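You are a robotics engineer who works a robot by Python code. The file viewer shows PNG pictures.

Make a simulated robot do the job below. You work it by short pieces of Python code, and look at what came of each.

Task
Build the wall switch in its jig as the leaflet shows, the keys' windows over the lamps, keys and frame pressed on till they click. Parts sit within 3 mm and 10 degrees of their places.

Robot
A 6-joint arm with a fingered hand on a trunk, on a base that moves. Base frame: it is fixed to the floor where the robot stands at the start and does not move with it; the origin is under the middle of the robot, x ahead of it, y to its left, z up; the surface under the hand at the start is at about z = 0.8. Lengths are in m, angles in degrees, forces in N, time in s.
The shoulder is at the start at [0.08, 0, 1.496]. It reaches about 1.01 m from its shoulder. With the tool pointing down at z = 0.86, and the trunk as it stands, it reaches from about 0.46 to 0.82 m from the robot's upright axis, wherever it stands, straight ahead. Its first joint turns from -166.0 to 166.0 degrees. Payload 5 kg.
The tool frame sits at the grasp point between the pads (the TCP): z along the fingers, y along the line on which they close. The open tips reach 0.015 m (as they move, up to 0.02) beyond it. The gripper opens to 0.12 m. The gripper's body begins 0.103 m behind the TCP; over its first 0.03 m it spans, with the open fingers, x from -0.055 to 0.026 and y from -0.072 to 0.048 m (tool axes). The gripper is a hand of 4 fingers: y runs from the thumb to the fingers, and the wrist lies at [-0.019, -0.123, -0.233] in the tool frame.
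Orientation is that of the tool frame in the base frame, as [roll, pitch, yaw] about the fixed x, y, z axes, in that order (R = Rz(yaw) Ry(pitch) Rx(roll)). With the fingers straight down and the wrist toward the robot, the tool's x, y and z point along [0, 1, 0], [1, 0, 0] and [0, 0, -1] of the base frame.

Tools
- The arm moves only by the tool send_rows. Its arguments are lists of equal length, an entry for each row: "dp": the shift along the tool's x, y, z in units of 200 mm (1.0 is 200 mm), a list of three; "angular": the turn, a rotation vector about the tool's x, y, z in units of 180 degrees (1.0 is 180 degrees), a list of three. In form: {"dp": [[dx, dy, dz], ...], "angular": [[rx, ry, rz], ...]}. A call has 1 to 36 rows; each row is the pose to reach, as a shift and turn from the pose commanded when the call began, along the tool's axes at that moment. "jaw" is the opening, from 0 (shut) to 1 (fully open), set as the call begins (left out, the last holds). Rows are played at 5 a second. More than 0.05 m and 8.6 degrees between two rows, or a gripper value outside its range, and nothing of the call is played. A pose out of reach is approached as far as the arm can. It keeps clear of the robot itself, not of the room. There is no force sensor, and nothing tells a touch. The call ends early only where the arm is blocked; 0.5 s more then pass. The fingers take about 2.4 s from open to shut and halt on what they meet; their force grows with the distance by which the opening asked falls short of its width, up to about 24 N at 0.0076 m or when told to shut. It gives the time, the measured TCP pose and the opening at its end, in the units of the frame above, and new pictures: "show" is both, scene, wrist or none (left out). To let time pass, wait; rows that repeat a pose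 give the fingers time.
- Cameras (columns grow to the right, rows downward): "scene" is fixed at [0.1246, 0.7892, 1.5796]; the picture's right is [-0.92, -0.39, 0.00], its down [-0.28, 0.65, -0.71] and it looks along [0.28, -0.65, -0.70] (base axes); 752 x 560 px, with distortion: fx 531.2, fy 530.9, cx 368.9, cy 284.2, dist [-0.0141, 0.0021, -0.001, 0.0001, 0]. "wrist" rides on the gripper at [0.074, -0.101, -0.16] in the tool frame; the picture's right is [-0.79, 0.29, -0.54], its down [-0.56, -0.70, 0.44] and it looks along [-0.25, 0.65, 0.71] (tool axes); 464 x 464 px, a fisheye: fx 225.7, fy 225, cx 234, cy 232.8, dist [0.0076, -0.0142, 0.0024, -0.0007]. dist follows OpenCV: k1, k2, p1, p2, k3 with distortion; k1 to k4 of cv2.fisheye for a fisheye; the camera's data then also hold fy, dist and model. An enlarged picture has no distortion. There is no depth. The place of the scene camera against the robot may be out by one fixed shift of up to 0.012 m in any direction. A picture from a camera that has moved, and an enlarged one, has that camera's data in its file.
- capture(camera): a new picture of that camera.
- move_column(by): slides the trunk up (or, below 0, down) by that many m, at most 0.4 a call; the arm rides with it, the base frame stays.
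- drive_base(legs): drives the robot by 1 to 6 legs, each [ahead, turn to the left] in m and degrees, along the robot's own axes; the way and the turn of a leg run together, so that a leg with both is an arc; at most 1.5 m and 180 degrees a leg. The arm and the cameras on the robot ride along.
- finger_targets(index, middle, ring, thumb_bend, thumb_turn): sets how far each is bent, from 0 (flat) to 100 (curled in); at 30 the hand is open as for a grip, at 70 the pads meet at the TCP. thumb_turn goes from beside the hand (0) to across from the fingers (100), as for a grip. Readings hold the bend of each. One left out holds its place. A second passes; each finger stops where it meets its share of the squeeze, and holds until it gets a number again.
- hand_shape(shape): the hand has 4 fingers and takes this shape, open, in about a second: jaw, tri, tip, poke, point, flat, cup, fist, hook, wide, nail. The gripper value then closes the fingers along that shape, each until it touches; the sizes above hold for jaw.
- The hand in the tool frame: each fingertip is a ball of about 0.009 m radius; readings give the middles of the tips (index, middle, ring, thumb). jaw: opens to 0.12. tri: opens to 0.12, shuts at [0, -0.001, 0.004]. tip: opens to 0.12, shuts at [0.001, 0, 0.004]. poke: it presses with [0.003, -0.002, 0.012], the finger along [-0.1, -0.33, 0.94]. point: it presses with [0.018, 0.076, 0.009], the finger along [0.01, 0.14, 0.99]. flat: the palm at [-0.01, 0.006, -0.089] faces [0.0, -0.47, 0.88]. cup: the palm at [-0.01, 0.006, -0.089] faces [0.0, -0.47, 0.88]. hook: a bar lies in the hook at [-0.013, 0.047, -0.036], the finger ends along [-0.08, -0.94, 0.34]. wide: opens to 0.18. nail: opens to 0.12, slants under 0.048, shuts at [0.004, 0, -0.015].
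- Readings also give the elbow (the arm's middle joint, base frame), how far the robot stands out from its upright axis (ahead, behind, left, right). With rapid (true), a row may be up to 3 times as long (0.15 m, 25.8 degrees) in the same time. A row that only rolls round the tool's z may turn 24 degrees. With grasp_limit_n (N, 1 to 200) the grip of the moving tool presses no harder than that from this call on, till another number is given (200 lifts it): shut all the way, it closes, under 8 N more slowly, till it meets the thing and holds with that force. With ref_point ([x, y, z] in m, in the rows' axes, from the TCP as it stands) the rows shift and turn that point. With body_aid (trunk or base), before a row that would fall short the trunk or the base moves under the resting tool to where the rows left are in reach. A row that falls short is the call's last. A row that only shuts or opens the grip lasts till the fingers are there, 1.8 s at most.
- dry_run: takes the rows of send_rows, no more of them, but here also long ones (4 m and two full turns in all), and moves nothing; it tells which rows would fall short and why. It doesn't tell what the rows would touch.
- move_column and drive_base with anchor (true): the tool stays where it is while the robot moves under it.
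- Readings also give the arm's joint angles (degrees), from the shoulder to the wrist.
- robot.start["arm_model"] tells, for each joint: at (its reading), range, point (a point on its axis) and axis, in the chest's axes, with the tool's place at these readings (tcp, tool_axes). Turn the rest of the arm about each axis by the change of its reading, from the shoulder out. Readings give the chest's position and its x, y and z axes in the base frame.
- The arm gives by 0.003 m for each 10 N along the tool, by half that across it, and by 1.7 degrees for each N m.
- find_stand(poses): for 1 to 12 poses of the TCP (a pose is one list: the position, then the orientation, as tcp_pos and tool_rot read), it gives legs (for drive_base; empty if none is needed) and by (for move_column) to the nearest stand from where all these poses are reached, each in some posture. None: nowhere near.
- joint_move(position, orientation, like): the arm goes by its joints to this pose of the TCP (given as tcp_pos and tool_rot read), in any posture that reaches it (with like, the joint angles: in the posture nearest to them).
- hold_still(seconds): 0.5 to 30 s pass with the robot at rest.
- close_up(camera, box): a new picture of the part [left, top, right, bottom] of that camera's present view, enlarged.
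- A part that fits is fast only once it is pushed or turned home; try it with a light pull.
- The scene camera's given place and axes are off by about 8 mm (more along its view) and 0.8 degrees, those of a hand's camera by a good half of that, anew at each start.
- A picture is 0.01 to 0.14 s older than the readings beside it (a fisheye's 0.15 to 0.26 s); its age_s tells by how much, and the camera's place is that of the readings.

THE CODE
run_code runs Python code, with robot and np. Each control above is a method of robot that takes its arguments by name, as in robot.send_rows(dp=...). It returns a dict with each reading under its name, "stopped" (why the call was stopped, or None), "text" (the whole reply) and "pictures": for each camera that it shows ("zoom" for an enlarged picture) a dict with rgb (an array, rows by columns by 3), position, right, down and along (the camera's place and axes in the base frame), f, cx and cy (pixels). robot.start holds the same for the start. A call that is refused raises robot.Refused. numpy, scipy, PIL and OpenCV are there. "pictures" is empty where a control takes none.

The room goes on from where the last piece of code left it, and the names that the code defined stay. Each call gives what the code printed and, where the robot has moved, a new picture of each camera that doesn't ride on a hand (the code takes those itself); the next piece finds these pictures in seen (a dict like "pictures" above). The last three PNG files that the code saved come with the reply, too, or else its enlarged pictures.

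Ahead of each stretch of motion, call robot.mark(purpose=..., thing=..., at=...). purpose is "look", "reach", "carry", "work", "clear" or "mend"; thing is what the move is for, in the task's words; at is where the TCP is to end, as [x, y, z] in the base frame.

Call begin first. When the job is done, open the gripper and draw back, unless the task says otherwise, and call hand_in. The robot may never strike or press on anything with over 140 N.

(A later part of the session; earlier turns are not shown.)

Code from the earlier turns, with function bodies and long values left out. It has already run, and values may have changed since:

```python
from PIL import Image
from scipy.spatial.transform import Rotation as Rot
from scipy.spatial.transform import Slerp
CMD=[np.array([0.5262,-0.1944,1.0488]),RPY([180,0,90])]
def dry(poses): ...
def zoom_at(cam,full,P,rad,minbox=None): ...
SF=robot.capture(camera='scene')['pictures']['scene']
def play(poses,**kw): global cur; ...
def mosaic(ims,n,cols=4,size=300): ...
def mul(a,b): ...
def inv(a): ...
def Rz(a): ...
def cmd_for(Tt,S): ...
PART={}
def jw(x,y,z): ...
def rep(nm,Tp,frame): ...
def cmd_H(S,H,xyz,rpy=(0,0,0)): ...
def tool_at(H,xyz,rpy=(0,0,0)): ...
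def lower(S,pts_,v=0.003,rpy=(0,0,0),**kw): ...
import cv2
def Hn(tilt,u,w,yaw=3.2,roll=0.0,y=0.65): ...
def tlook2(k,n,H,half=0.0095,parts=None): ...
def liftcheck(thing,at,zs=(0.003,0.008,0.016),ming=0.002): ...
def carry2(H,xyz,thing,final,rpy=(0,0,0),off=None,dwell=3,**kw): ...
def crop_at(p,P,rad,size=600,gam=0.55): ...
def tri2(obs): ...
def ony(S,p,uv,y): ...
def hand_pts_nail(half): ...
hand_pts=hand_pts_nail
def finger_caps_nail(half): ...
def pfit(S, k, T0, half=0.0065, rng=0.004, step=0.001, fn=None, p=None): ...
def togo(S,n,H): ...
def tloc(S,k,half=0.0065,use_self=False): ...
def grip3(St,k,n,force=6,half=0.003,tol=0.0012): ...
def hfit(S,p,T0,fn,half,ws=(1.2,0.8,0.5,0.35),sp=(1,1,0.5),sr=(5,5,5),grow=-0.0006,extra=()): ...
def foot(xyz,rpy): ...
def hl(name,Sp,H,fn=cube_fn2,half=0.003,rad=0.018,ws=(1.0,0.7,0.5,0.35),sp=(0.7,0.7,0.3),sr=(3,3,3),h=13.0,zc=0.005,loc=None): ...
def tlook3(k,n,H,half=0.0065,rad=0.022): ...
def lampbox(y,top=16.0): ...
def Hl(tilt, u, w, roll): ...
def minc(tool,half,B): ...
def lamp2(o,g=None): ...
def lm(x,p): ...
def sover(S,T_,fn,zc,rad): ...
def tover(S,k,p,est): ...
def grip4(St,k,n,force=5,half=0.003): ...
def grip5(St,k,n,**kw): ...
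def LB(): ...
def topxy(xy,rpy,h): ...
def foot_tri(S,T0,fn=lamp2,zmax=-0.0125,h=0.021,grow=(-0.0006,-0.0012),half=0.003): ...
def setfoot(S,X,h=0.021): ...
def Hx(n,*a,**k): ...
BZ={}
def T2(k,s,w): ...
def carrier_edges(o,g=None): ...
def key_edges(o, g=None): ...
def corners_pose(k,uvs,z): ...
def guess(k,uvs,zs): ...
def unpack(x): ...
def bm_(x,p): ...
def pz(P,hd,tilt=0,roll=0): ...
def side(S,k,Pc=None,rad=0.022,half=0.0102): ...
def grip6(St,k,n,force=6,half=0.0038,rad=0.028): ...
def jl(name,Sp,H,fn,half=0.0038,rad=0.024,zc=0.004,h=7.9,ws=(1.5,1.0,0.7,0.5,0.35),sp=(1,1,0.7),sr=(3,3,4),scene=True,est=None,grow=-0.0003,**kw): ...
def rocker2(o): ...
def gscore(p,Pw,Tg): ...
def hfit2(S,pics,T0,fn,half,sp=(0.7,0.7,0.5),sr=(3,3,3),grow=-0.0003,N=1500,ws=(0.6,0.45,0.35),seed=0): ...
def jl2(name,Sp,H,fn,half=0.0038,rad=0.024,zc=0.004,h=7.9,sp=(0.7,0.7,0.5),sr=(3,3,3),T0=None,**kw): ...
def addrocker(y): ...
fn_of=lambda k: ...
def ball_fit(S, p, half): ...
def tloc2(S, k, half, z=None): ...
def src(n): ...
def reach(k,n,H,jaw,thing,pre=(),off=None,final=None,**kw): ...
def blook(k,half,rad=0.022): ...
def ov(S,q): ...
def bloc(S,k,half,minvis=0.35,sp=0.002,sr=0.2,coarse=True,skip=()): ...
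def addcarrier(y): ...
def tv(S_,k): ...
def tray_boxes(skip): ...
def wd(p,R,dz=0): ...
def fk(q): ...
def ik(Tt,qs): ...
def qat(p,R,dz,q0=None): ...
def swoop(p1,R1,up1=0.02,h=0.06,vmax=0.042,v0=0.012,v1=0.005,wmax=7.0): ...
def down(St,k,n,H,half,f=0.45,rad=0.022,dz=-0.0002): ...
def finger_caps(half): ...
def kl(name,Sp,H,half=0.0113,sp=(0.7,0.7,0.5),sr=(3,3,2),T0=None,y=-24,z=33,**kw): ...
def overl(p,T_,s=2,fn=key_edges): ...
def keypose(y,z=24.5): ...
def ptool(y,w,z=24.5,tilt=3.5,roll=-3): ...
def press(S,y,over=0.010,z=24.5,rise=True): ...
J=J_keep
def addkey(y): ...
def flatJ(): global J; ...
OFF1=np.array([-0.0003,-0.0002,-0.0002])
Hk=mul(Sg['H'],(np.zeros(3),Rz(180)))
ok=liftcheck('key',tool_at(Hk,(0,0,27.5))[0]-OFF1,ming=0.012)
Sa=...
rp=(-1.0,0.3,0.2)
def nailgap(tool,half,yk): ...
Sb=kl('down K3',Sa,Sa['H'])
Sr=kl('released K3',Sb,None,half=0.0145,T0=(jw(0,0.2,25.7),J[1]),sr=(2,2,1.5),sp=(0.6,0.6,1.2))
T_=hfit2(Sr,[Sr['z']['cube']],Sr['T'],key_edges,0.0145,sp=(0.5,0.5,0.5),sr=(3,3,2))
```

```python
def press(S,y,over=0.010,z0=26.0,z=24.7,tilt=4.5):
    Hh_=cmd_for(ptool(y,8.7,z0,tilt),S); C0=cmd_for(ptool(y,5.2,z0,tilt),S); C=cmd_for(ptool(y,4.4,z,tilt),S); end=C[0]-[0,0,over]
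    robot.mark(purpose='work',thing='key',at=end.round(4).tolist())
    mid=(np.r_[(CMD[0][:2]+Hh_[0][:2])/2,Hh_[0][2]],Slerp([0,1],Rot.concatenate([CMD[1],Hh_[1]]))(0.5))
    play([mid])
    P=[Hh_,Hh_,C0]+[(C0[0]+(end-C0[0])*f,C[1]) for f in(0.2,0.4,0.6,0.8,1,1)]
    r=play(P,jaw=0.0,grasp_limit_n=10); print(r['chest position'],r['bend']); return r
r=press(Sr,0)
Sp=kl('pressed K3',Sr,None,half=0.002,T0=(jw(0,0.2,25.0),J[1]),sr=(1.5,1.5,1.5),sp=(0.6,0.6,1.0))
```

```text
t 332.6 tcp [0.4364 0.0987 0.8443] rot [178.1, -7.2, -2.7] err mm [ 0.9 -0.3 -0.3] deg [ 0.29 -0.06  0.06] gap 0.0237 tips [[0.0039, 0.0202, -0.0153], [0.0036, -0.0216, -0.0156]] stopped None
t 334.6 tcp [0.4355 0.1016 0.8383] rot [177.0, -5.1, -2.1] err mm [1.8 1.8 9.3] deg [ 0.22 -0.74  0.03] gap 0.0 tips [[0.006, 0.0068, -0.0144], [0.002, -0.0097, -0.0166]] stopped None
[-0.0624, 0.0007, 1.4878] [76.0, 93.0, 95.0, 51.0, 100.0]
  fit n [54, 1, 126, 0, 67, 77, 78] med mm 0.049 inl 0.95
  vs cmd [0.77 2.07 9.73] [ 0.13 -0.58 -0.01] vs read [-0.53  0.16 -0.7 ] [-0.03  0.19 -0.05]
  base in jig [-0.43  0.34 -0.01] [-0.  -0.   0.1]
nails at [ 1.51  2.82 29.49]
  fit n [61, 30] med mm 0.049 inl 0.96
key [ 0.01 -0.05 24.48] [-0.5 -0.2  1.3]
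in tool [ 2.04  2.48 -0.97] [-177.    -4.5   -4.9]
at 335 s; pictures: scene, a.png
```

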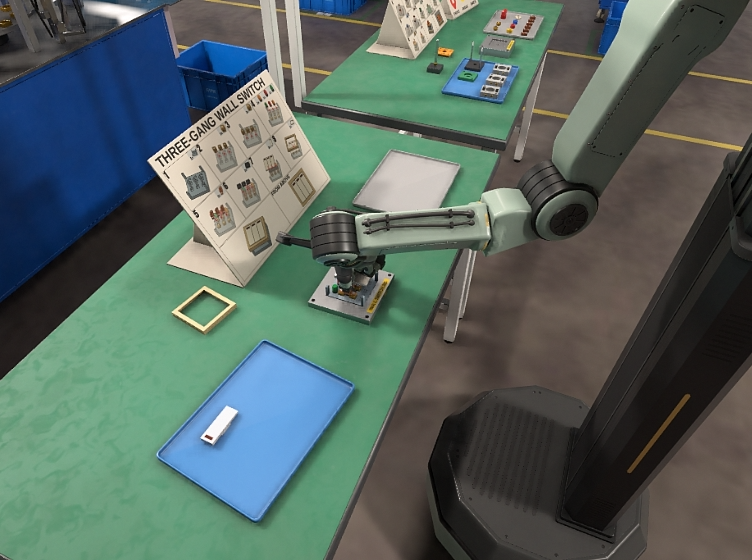

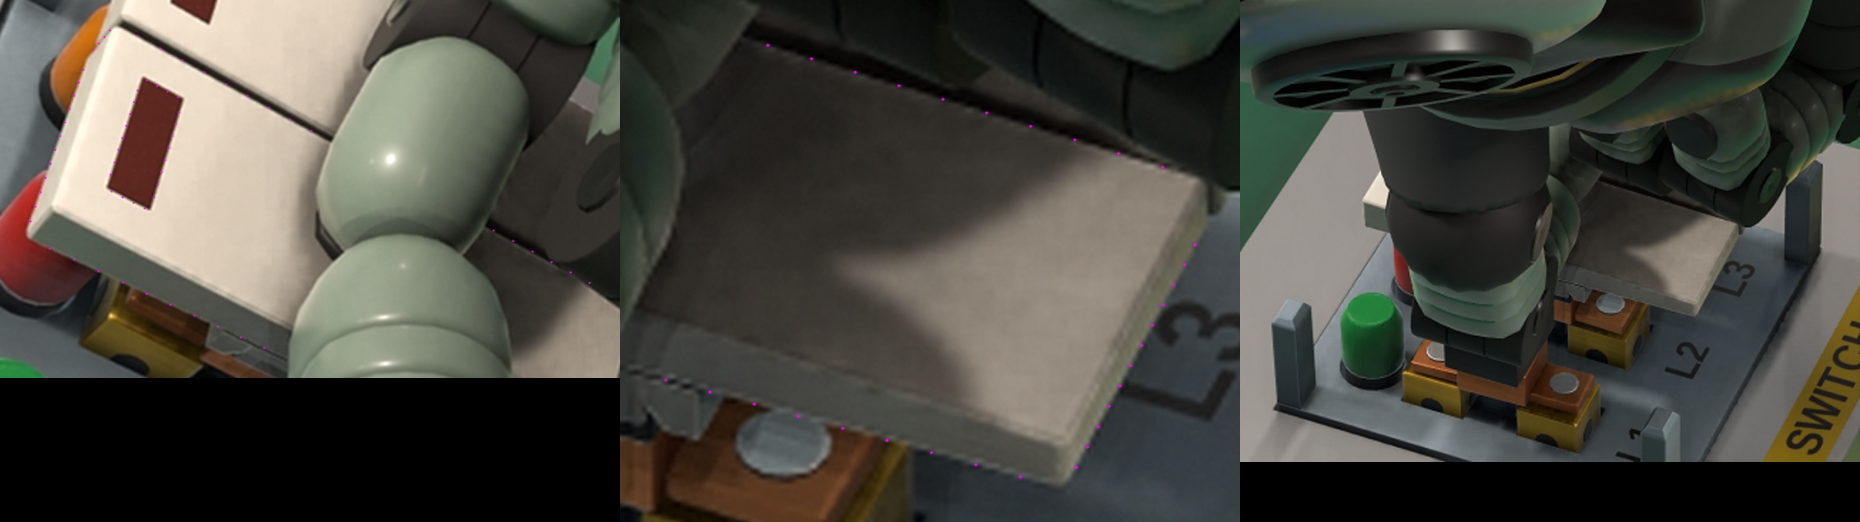

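```python
p0,R0=CMD[0].copy(),CMD[1]
robot.mark(purpose='clear',thing='key',at=(p0+[0,0,0.022]).round(4).tolist())
play([(p0+[0,0,z],R0) for z in(0.006,0.013,0.022)])
Sr=kl('after press K3',Sp,None,half=0.002,T0=(jw(0,0,24.7),J[1]),sr=(1.5,1.5,1.5),sp=(0.6,0.6,1.0))
T_=hfit2(Sr,[Sr['z']['cube']],Sr['T'],key_edges,0.002,sp=(0.5,0.5,0.5),sr=(3,3,2)); rep('wrist only',T_,J)
Image.fromarray(crop_at(Sr['z']['jig'],jw(20,-8,28),0.035,900,0.9)[0]).save('b.png')
```

```text
t 335.7 tcp [0.4362 0.0999 0.8493] rot [176.5, -4.4, -2.1] err mm [ 2.5  0.1 -1.7] deg [-0.25 -0.02 -0.01] gap 0.0 tips [[0.0052, 0.0051, -0.0148], [0.0033, -0.0089, -0.0178]] stopped None
  fit n [55, 2, 140, 0, 62, 82, 82] med mm 0.046 inl 0.97
  vs cmd [-0.4  -0.73 -1.67] [-0.06 -0.05  0.07] vs read [-1.75 -0.75 -0.48] [0.13 0.03 0.02]
  base in jig [-0.29 -0.09 -0.01] [-0.  -0.   0.1]
nails at [ 0.2   0.49 40.06]
  fit n [63, 32] med mm 0.041 inl 0.93
key [ 0.02 -0.05 24.49] [-0.3 -0.3  1.3]
in tool [ 2.45 -0.55  9.51] [-176.6   -3.9   -4.8]
  fit n [63] med mm 0.045 inl 0.97
wrist only [ 0.18  0.34 24.73] [ 0.1 -0.8  1.1]
at 336 s; pictures: scene, a.png, b.png
```

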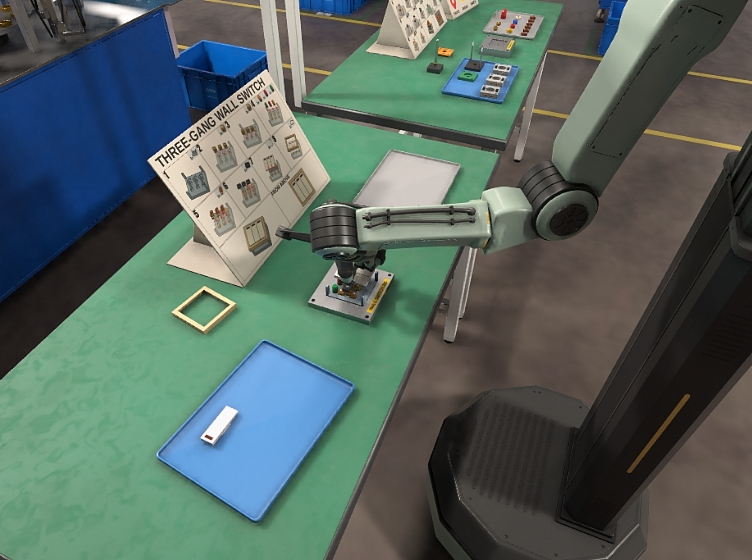

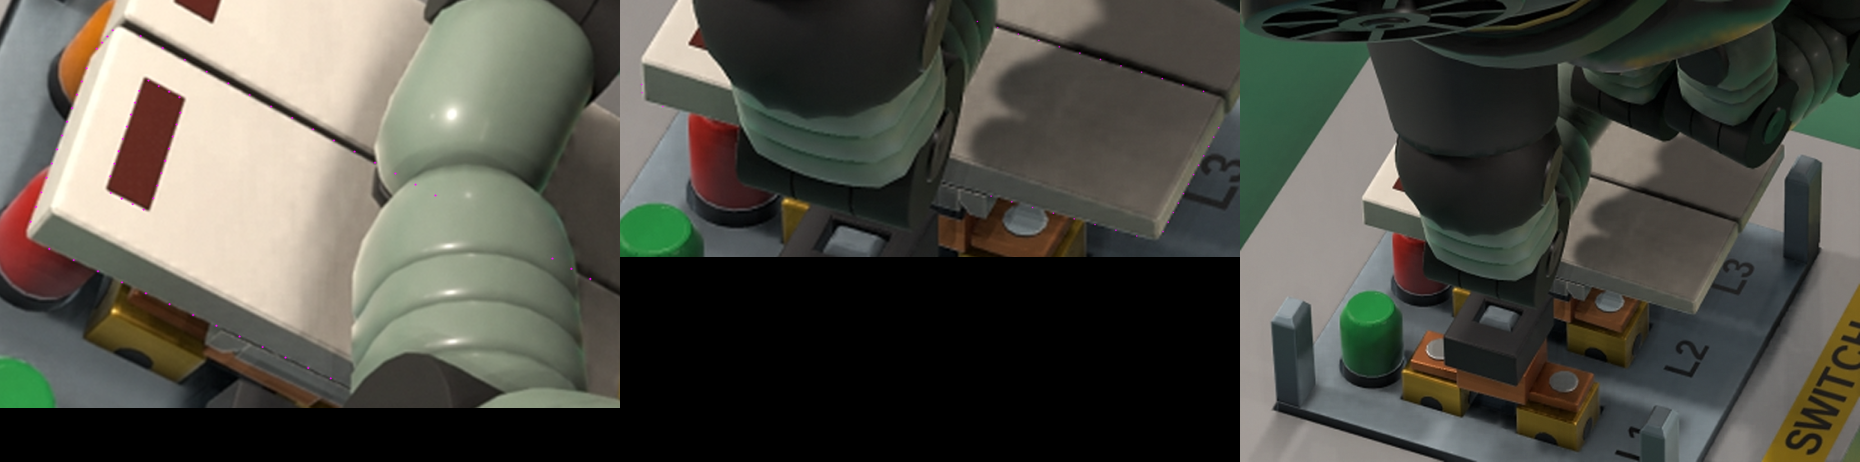

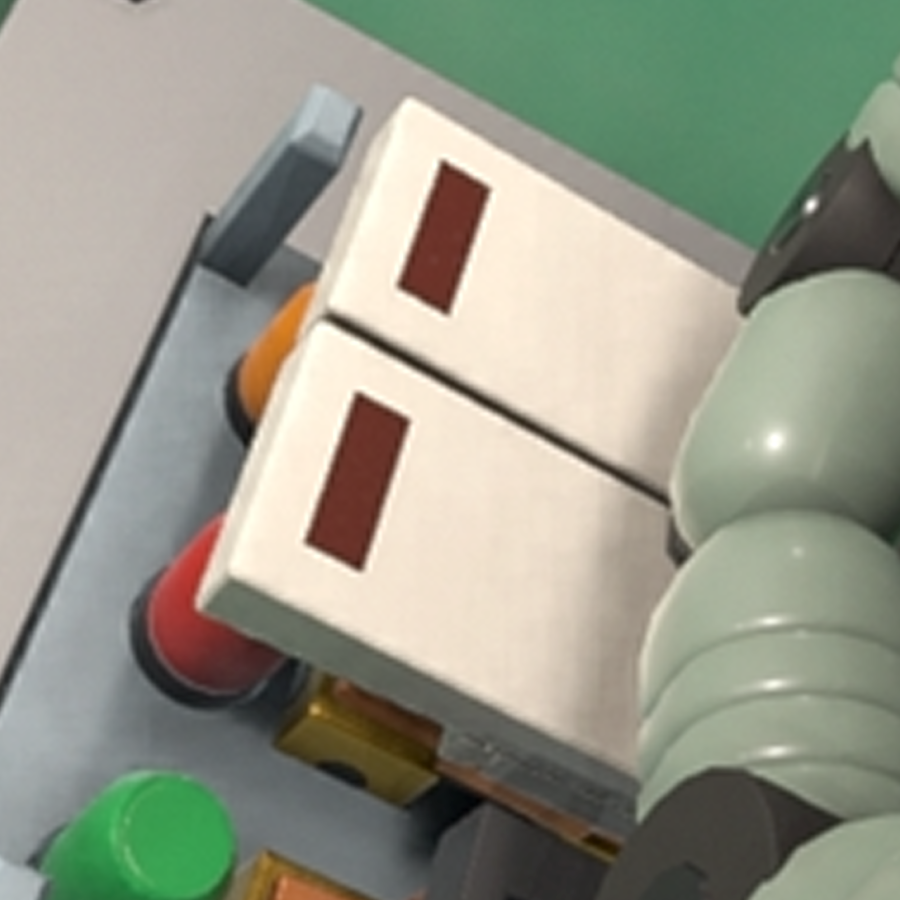

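```python
addkey(0)
HK=Hn(4,-6.5,3.3,-3.5,-3.5,0.65); OFFB=np.array([-0.0032,0.0004,-0.0004])
r=reach('K2',180,Hn(4,-6.5,9.5,-3.5,-3.5,0.65),0.195,'key',final=HK,off=OFFB,up0=0.008,up1=0.02,v0=0.012)
print(r['joint angles'],r['chest position'])
RD=np.array([-0.003,-0.0003,-0.0003])
St=blook('K2',0.0145,rad=0.042); bloc(St,'K2',0.0145)
St['P']=pfit(St,'K2',PART['K2'],0.0145,rng=0.002); togo(St,180,HK)
print(dry([(CMD[0]+St['d']-[0,0,0.002],CMD[1])]))
mosaic(bloc.ims+[pfit.im,side(St,'K2',half=0.0145,rad=0.04)],'a.png',3,560)
```

```text
20 rows
t 339.8 tcp [0.5096 0.4682 0.8116] rot [176.3, -4.0, 84.0] err mm [ 0.6  0.2 -0.2] deg [-0.02 -0.2   0.06] gap 0.0234 tips [[0.0046, 0.0205, -0.0156], [0.0022, -0.0221, -0.0172]] stopped None
[-52.0, 32.6, 0.0, 41.3, -40.2, -54.3, 78.0] [-0.0609, 0.0004, 1.4879]
coarse [0.5 0.  0. ] ['K2']
  fit n [66] med mm 0.034 inl 0.99
  est [0.5072 0.4683 0.8109] vs cmd [-1.85  0.24 -0.86] [-0.01 -0.28  0.05] vs est0 [ 0.23 -0.22 -0.53]
  est-read [-2.27 -0.52 -0.83] [-0.06 -0.12  0.05]
  fit n [67] med mm 0.032 inl 0.99
part moved [ 0. -0.  0.] 0.0
to go mm [-1.35  0.16 -5.74] deg [ 0.01  0.28 -0.04] nails in part [-6.4   1.97  9.04]
every row is in reach
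fingertips at the last pose, as now bent (base frame): [[0.528, 0.469, 0.82], [0.499, 0.454, 0.858], [0.492, 0.432, 0.867], [0.485, 0.473, 0.819]]
at 340 s; pictures: scene, a.png
```

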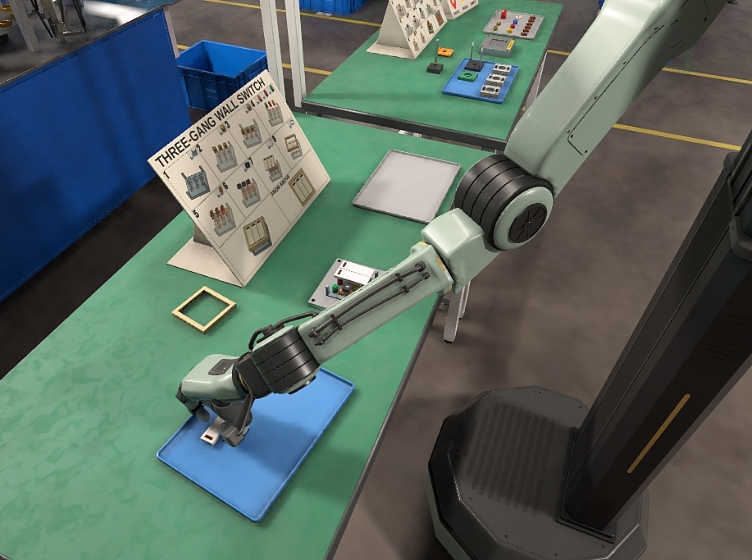

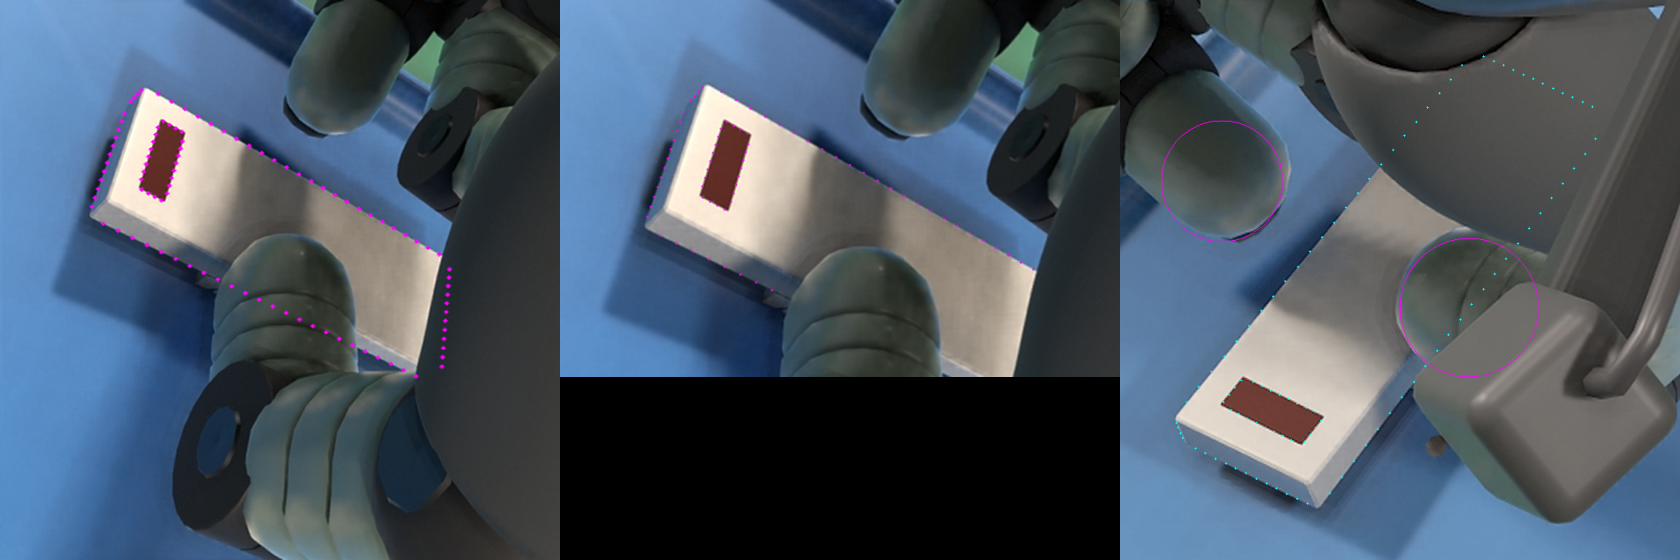

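```python
St2=down(St,'K2',180,HK,0.0145,rad=0.04,dz=-0.0004)
```

```text
t 340.7 tcp [0.5092 0.4675 0.805 ] rot [176.3, -4.0, 84.0] err mm [ 1.5 -0.7 -0.7] deg [-0.02 -0.2   0.06] gap 0.0234 tips [[0.0046, 0.0205, -0.0156], [0.0022, -0.0221, -0.0172]] stopped None
[-0.0608, 0.0003, 1.4879]
coarse [ 0.5 -0.5  0. ] ['K2']
  fit n [67] med mm 0.034 inl 1.0
  est [0.5061 0.4679 0.805 ] vs cmd [-1.57 -0.25 -0.65] [-0.03 -0.32  0.06] vs est0 [-0.23  0.    0.21]
  est-read [-2.85 -0.6  -0.4 ] [-0.04 -0.15  0.05]
  fit n [67] med mm 0.04 inl 1.0
part moved [-0.   -0.01  0.  ] 0.0
to go mm [-0.28  0.49  0.19] deg [ 0.03  0.32 -0.06] nails in part [-6.02  0.91  3.1 ]
at 341 s; pictures: scene, a.png
```

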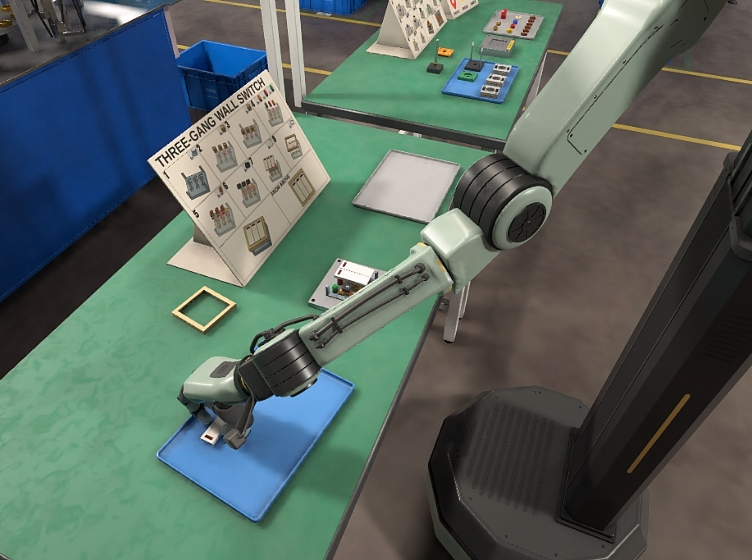

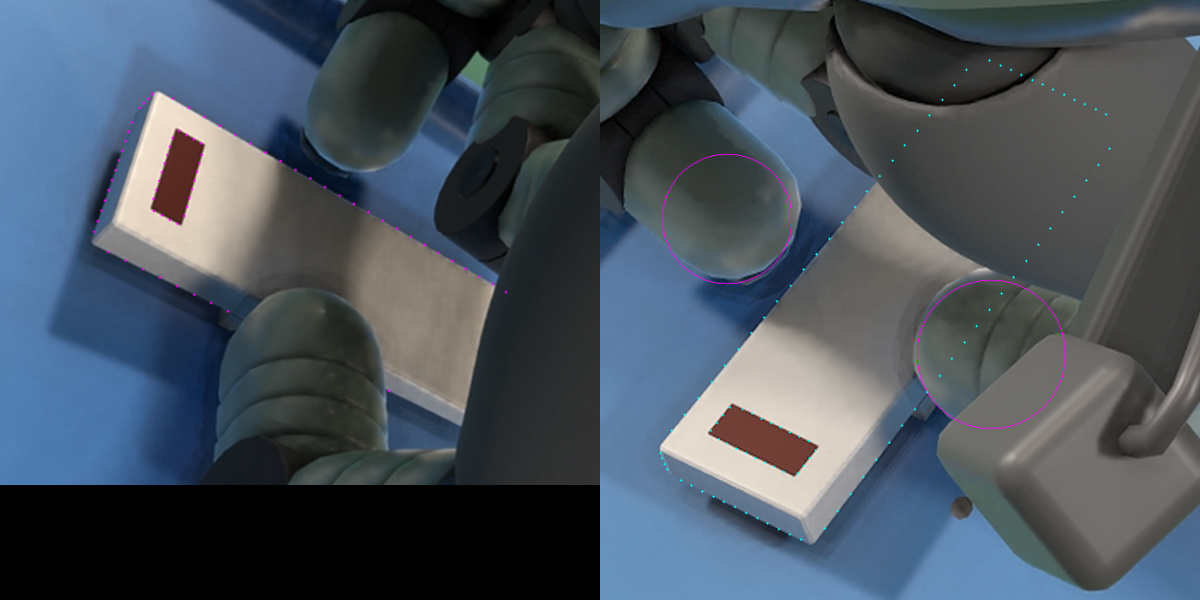

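```python
St2['d']=np.zeros(3); St2['dR']=Rot.identity()
Sg=grip6(St2,'K2',180,force=7,half=0.0113,rad=0.042)
Hk=mul(Sg['H'],(np.zeros(3),Rz(180))); rep('key in tool',Hk,(np.zeros(3),Rot.identity()))
good=cur['bend'][3]<=49 and cur['finger_gap']>0.015; print(good)
if good:
    OFF1=np.array([0.0,-0.0003,-0.0007])
    ok=liftcheck('key',tool_at(Hk,(0,24,27.3))[0]-OFF1,ming=0.012); print(ok)
    if ok:
        carry2(Hk,(0,24.7,36.0),'key',(0,24,27.3),off=OFF1,up0=0.015,up1=0.008)
        print(cur['joint angles'],cur['chest position'],[l for l in cur['text'].split('\n') if 'reach' in l])
        Sa=kl('hover K2',Sr,Hk,ws=(2.5,1.8,1.2,0.8,0.5,0.4))
        T_=hfit2(Sa,[Sa['z']['cube']],Sa['T'],key_edges,0.0113,sp=(0.5,0.5,0.5),sr=(3,3,2)); rep('wrist only',T_,J)
```

```text
t 342.0 tcp [0.5091 0.4673 0.8053] rot [176.3, -4.0, 84.0] err mm [ 1.4 -0.9 -0.4] deg [-0.02 -0.2   0.06] gap 0.0176 tips [[0.0053, 0.0173, -0.0147], [0.0028, -0.0213, -0.0171]] stopped None
[73.0, 97.0, 99.0, 48.0, 100.0]
  fit n [63] med mm 0.051 inl 0.82
part moved [-0.53  0.64  0.  ] 1.3
in tool [-1.89 -1.52 -3.37] [175.9   3.7 175. ]
nails in part [-5.38  1.59  3.1 ]
key in tool [-1.89 -1.52 -3.37] [-175.9   -3.7   -5. ]
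True
t 343.0 tcp [0.5083 0.4675 0.8223] rot [176.4, -3.9, 83.8] err mm [ 0.6 -0.7  0.6] deg [-0.11 -0.09 -0.13] gap 0.0176 tips [[0.0053, 0.0173, -0.0147], [0.0028, -0.0213, -0.0171]] stopped None
True
21 rows
t 347.3 tcp [0.4381 0.121  0.8497] rot [176.3, -4.0, -3.2] err mm [ 0.1 -1.2  0.6] deg [ 0.11 -0.01  0.27] gap 0.0165 tips [[0.004, 0.0173, -0.0142], [0.0033, -0.0189, -0.0167]] stopped None
[-33.7, 13.1, 0.0, 78.7, -36.6, -111.9, 120.4] [-0.0609, 0.0002, 1.4879] []
  fit n [42, 1, 98, 0, 59, 48, 44] med mm 0.047 inl 0.97
  vs cmd [ 0.13 -1.03  0.54] [0.3  0.08 0.22] vs read [-1.08 -0.39  0.62] [ 0.16  0.12 -0.07]
  base in jig [-0.32 -0.15 -0.01] [-0.  -0.   0.1]
nails at [ 5.53 22.41 40.34]
  fit n [58, 38] med mm 0.053 inl 0.93
key [-0.29 23.14 35.82] [-0.   1.3 -1.6]
in tool [-2.35 -0.73 -1.91] [-176.3   -5.    -3.2]
  fit n [60] med mm 0.062 inl 0.91
wrist only [-0.28 23.2  36.05] [ 0.1  1.6 -1.6]
at 347 s; pictures: scene, a.png
```

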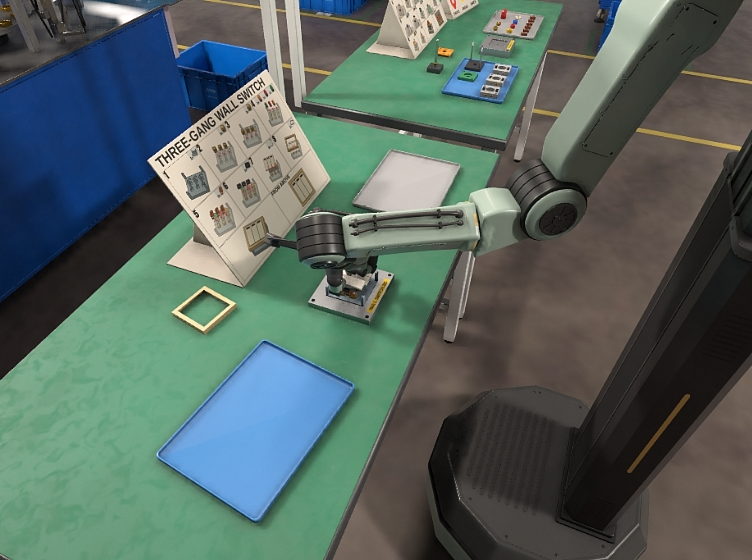

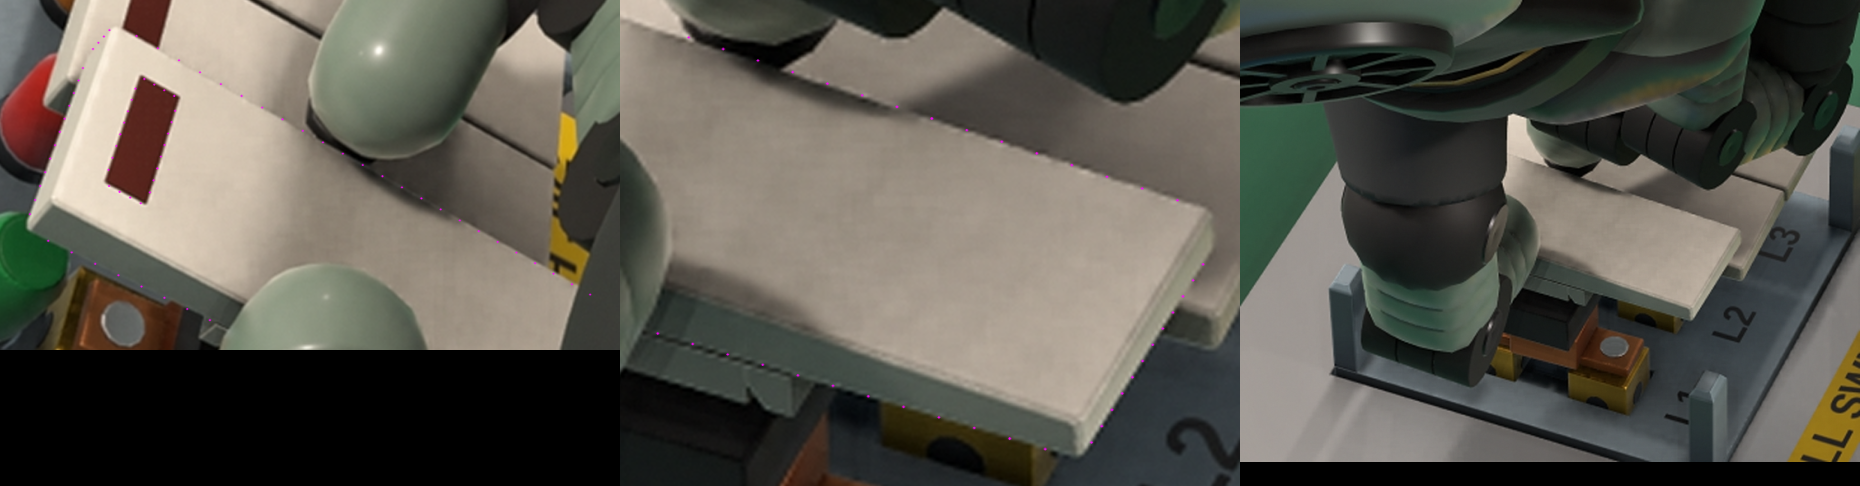

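```python
rp=(0,0.1,0.5)
for z in(27.0,26.3): 
    tl=tool_at(Sa['H'],(0.1,24.2,z),rp); print(z,tl[1].as_euler('xyz',degrees=True).round(1),nailgap(tl,0.0113,0))
r=lower(Sa,[(0.1,24.7,34.2),(0.1,24.5,31.8),(0.1,24.3,29.2),(0.1,24.2,26.6)],v=0.0035,rpy=rp)
print(cur['chest position'])
Sb=kl('down K2',Sa,Sa['H'])
T_=hfit2(Sb,[Sb['z']['cube']],Sb['T'],key_edges,0.0113,sp=(0.5,0.5,0.5),sr=(3,3,2)); rep('wrist only',T_,J)
```

```text
27.0 [176.6  -5.1  -1.1] {'idx': 1.9, 'inail': 0.1}
26.3 [176.6  -5.1  -1.1] {'idx': 1.2, 'inail': -0.6}
t 348.6 tcp [0.4393 0.1242 0.8405] rot [176.5, -5.4, -1.5] err mm [0.9 0.9 0.6] deg [ 0.22 -0.18 -0.15] gap 0.0164 tips [[0.004, 0.0173, -0.0142], [0.0032, -0.0191, -0.0158]] stopped None
[-0.061, 0.0002, 1.4879]
  fit n [41, 0, 94, 0, 54, 38, 38] med mm 0.045 inl 0.95
  vs cmd [ 0.18 -0.68  0.57] [ 0.38 -0.21 -0.17] vs read [-1.23 -0.97 -0.16] [ 0.19  0.05 -0.06]
  base in jig [-0.32 -0.1  -0.01] [-0.  -0.   0.1]
nails at [ 5.88 23.96 31.29]
  fit n [64, 37] med mm 0.045 inl 0.87
key [ 0.07 24.38 26.47] [-0.6  0.1  0.2]
in tool [-2.45 -0.59 -1.77] [-177.    -5.3   -3.3]
  fit n [65] med mm 0.055 inl 0.9
wrist only [ 0.21 24.99 27.39] [1.3 0.6 0.2]
at 349 s; pictures: scene, a.png
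```

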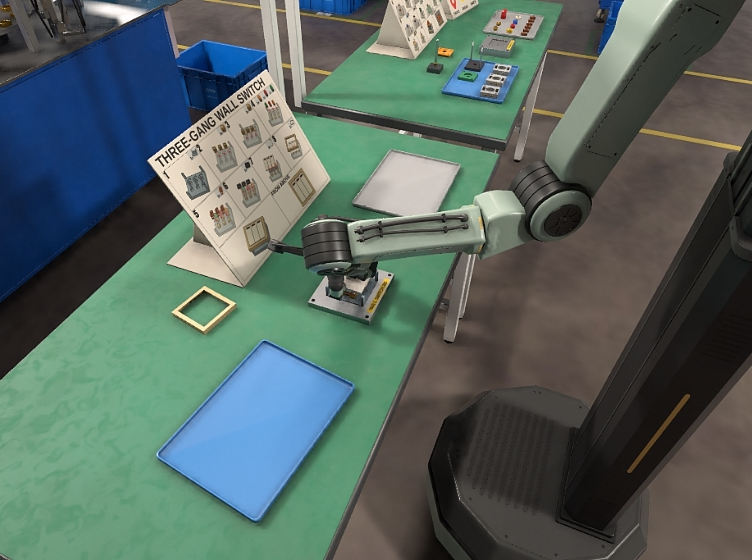

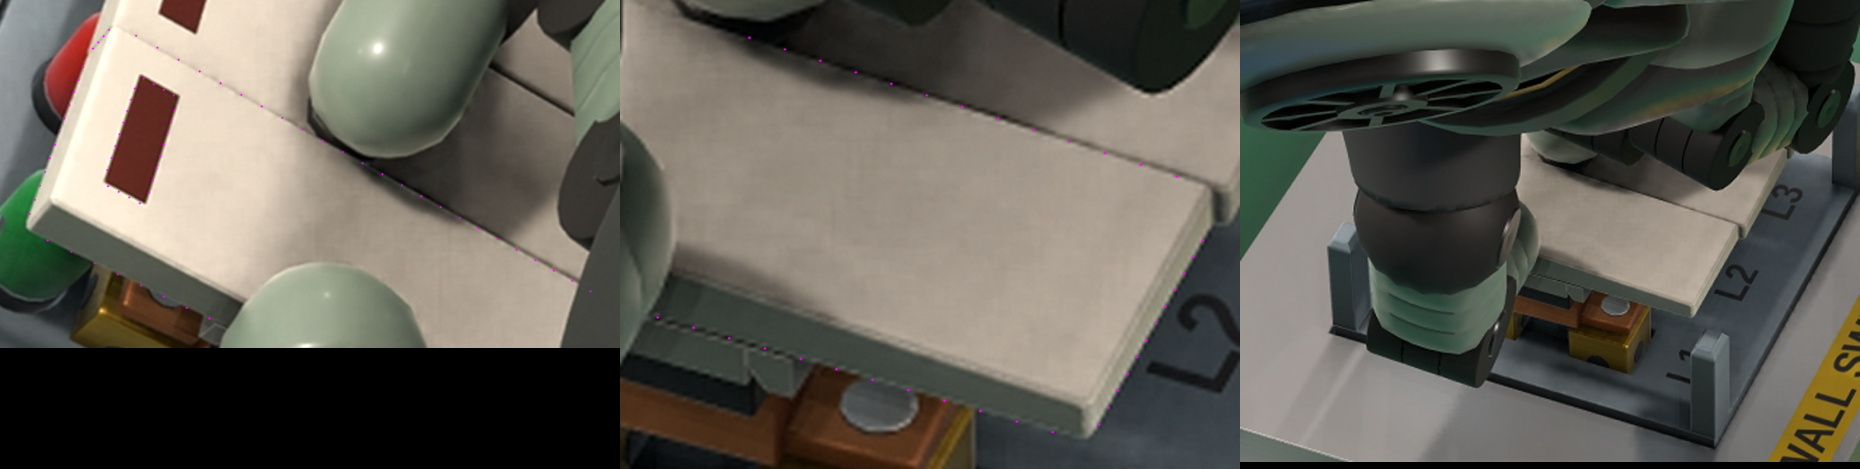

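```python
robot.mark(purpose='clear',thing='key',at=CMD[0].round(4).tolist())
r=play([(CMD[0],CMD[1])],jaw=0.195)
Sr=kl('released K2',Sb,None,half=0.0145,T0=(jw(0,24.2,25.9),J[1]),sr=(2,2,1.5),sp=(0.6,0.6,1.0))
T_=hfit2(Sr,[Sr['z']['cube']],Sr['T'],key_edges,0.0145,sp=(0.5,0.5,0.5),sr=(3,3,2)); rep('wrist only',T_,J)
```

```text
t 349.9 tcp [0.4393 0.1242 0.8402] rot [176.5, -5.4, -1.5] err mm [0.9 0.9 0.3] deg [ 0.22 -0.18 -0.15] gap 0.0237 tips [[0.0042, 0.021, -0.0141], [0.0033, -0.0217, -0.0165]] stopped None
  fit n [42, 0, 93, 0, 57, 38, 37] med mm 0.047 inl 0.95
  vs cmd [ 0.2  -0.83  0.16] [ 0.41 -0.2  -0.17] vs read [-1.21 -1.07 -0.25] [ 0.22  0.04 -0.07]
  base in jig [-0.33 -0.11 -0.01] [-0.  -0.   0.1]
nails at [ 5.91 23.8  30.88]
  fit n [70, 35] med mm 0.046 inl 0.93
key [-0.06 24.56 25.9 ] [-0.1 -0.5  0.6]
in tool [-2.65 -0.92 -1.64] [-176.4   -4.7   -3.7]
  fit n [69] med mm 0.037 inl 0.97
wrist only [ 0.07 24.97 26.6 ] [ 1.3 -0.2  0.7]
at 350 s; pictures: scene, a.png
```

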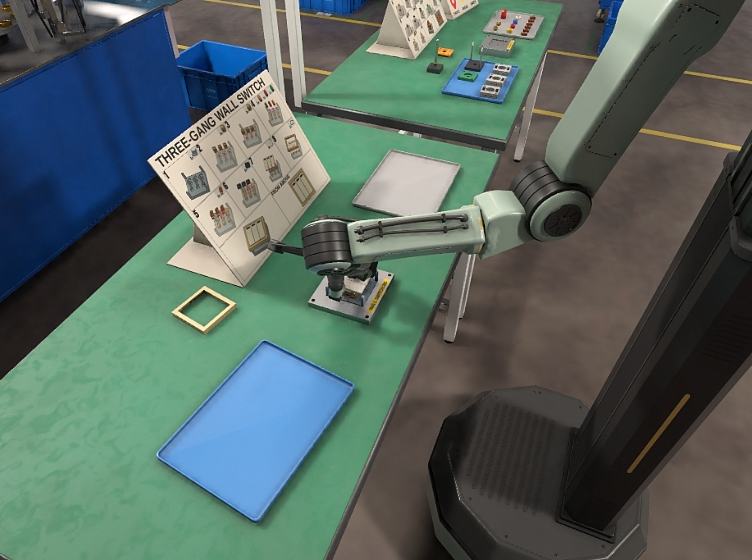

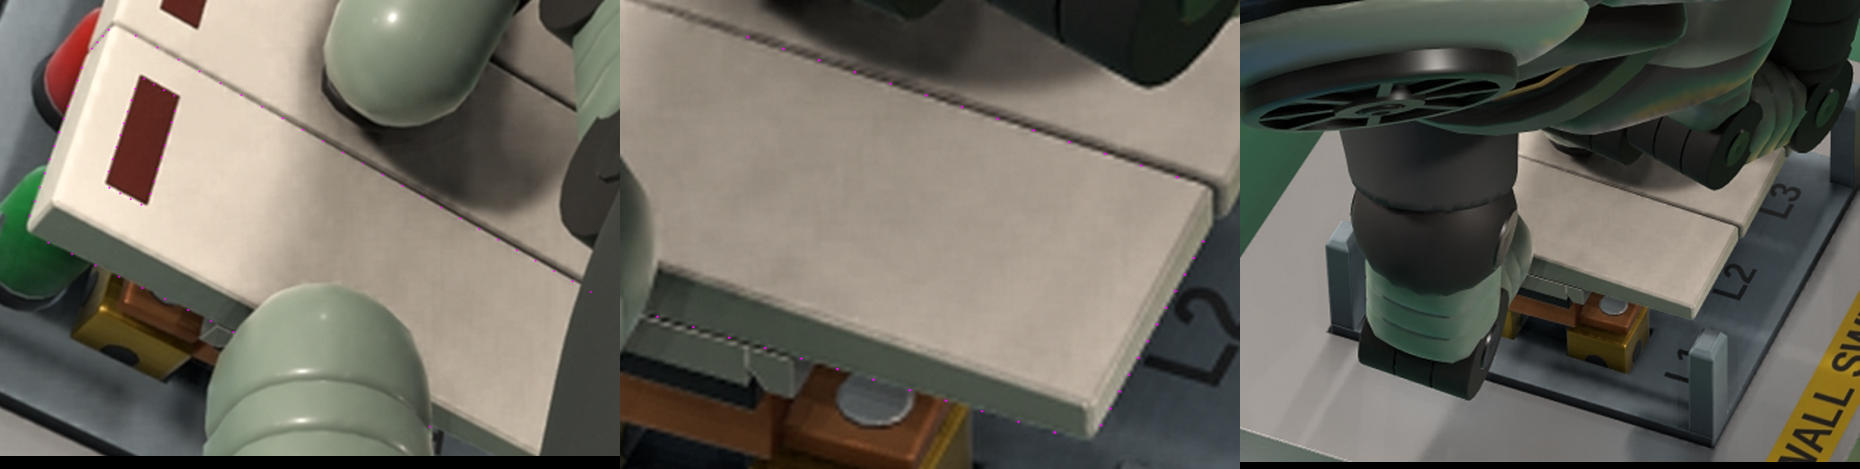

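```python
def press(S,y,over=0.010,z0=26.0,z=24.7,tilt=4.0):
    Hh_=cmd_for(ptool(y,8.7,z0,tilt),S); C0=cmd_for(ptool(y,6.0,z0,tilt),S); C=cmd_for(ptool(y,4.6,z,tilt),S); end=C[0]-[0,0,over]
    robot.mark(purpose='work',thing='key',at=end.round(4).tolist())
    mid=(np.r_[CMD[0][:2]*0.7+Hh_[0][:2]*0.3,Hh_[0][2]],CMD[1])
    play([mid])
    P=[Hh_]*4+[C0]+[(C0[0]+(end-C0[0])*f,C[1]) for f in(0.15,0.32,0.55,0.78,1,1)]
    r=play(P,jaw=0.0,grasp_limit_n=10); print(r['chest position'],r['bend']); return r
r=press(Sr,23.6)
Sp=kl('pressed K2',Sr,None,half=0.002,T0=(jw(0,24.1,24.8),J[1]),sr=(1.5,1.5,1.5),sp=(0.6,0.6,1.0))
```

```text
t 350.6 tcp [0.4361 0.1228 0.8432] rot [176.5, -5.4, -1.5] err mm [-0.6 -0.6 -0.6] deg [ 0.22 -0.18 -0.15] gap 0.0237 tips [[0.0042, 0.021, -0.0141], [0.0033, -0.0217, -0.0165]] stopped None
t 353.3 tcp [0.4342 0.1252 0.8375] rot [176.8, -4.4, -2.0] err mm [1.4 1.6 9.1] deg [ 0.2  -0.58 -0.13] gap 0.0001 tips [[0.0063, 0.0043, -0.0162], [0.0026, -0.0086, -0.0182]] stopped None
[-0.0631, -0.0014, 1.4865] [76.0, 100.0, 100.0, 52.0, 100.0]
  fit n [40, 0, 86, 0, 58, 33, 32] med mm 0.052 inl 0.97
  vs cmd [0.18 0.54 9.78] [ 0.44 -0.53 -0.26] vs read [-0.28 -0.96  0.22] [ 0.27  0.08 -0.07]
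  base in jig [-0.29 -0.14 -0.  ] [-0.  -0.   0.1]
nails at [ 0.43 25.49 28.94]
  fit n [61, 28] med mm 0.035 inl 0.96
key [ 0.11 24.15 24.68] [-0.5 -0.8  1.5]
in tool [ 3.24  0.94 -1.71] [-177.2   -3.3   -5.1]
at 353 s; pictures: scene, a.png
```

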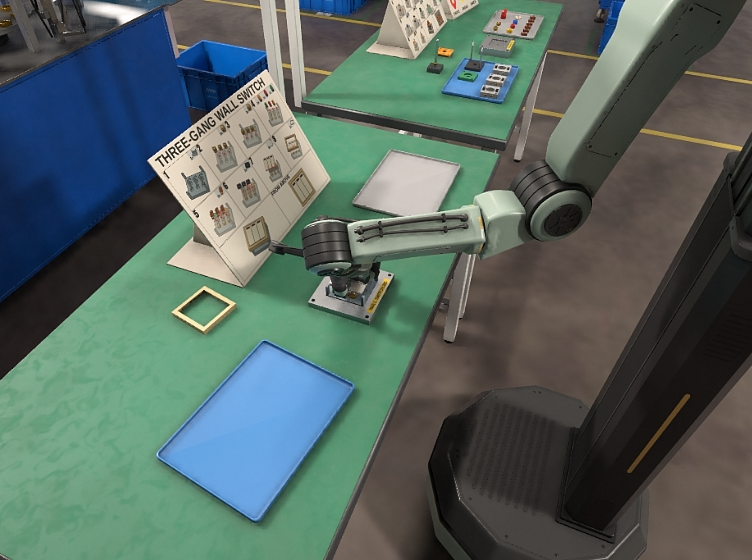

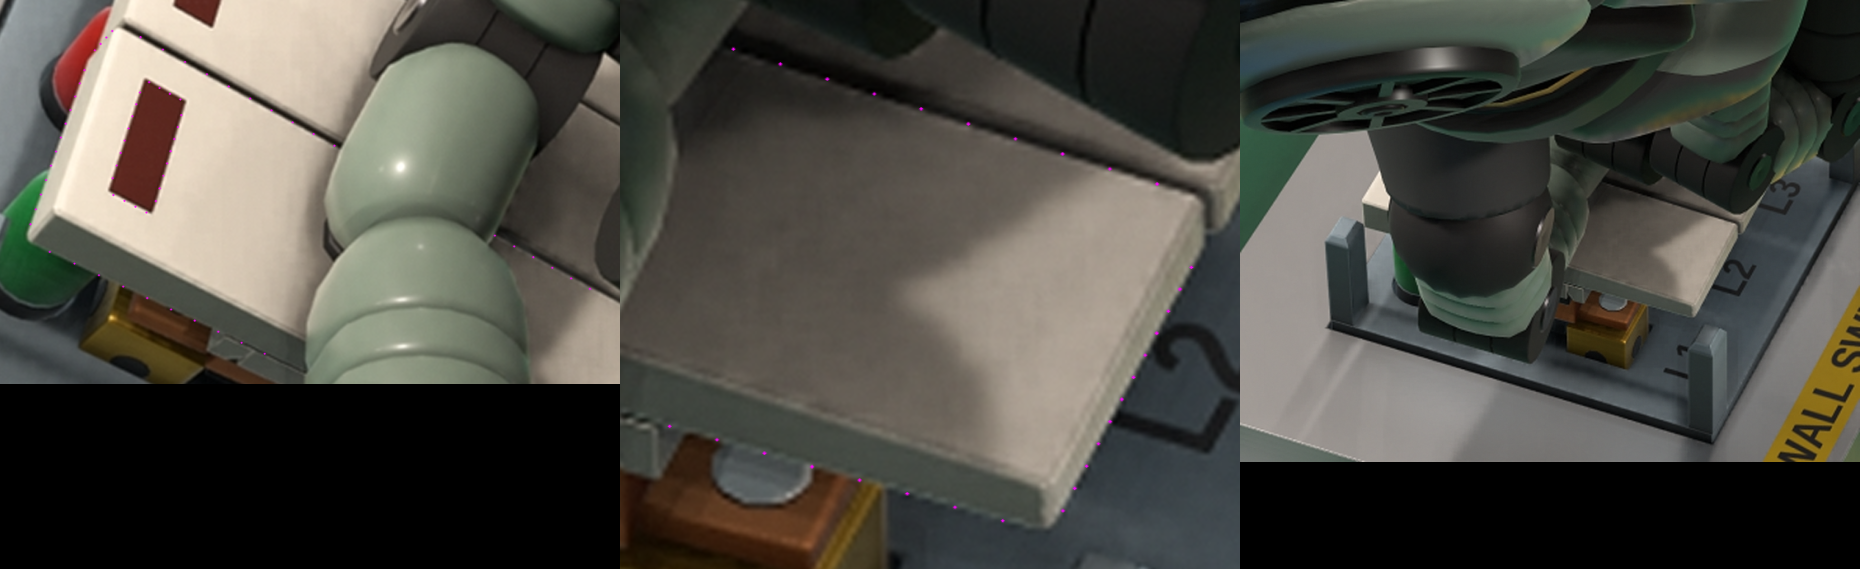

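```python
zf=zoom_at('scene',SF,(0.6806,0.261,0.804),0.068); BZ['FR2']=zf
Image.fromarray(cv2.resize((np.clip((zf['rgb']/255.)**0.8,0,1)*255).astype(np.uint8),None,fx=2.2,fy=2.2,interpolation=cv2.INTER_CUBIC)).save('a.png')
print(zf['rgb'].shape,zf['f'])
ims=[]
for P_ in [(0.7154,0.2106),(0.6299,0.2262),(0.6454,0.3114),(0.7316,0.2957)]:
    c=np.r_[np.array(P_)*0.85+0.15*np.array([0.6806,0.261]),0.804]; z=zoom_at('scene',SF,c,0.022,20); ims.append(crop_at(z,c,0.018,600,0.7)[0])
mosaic(ims,'b.png',4,480)
```

```text
(561, 752, 3) 4468.7
at 353 s; pictures: a.png, b.png
```

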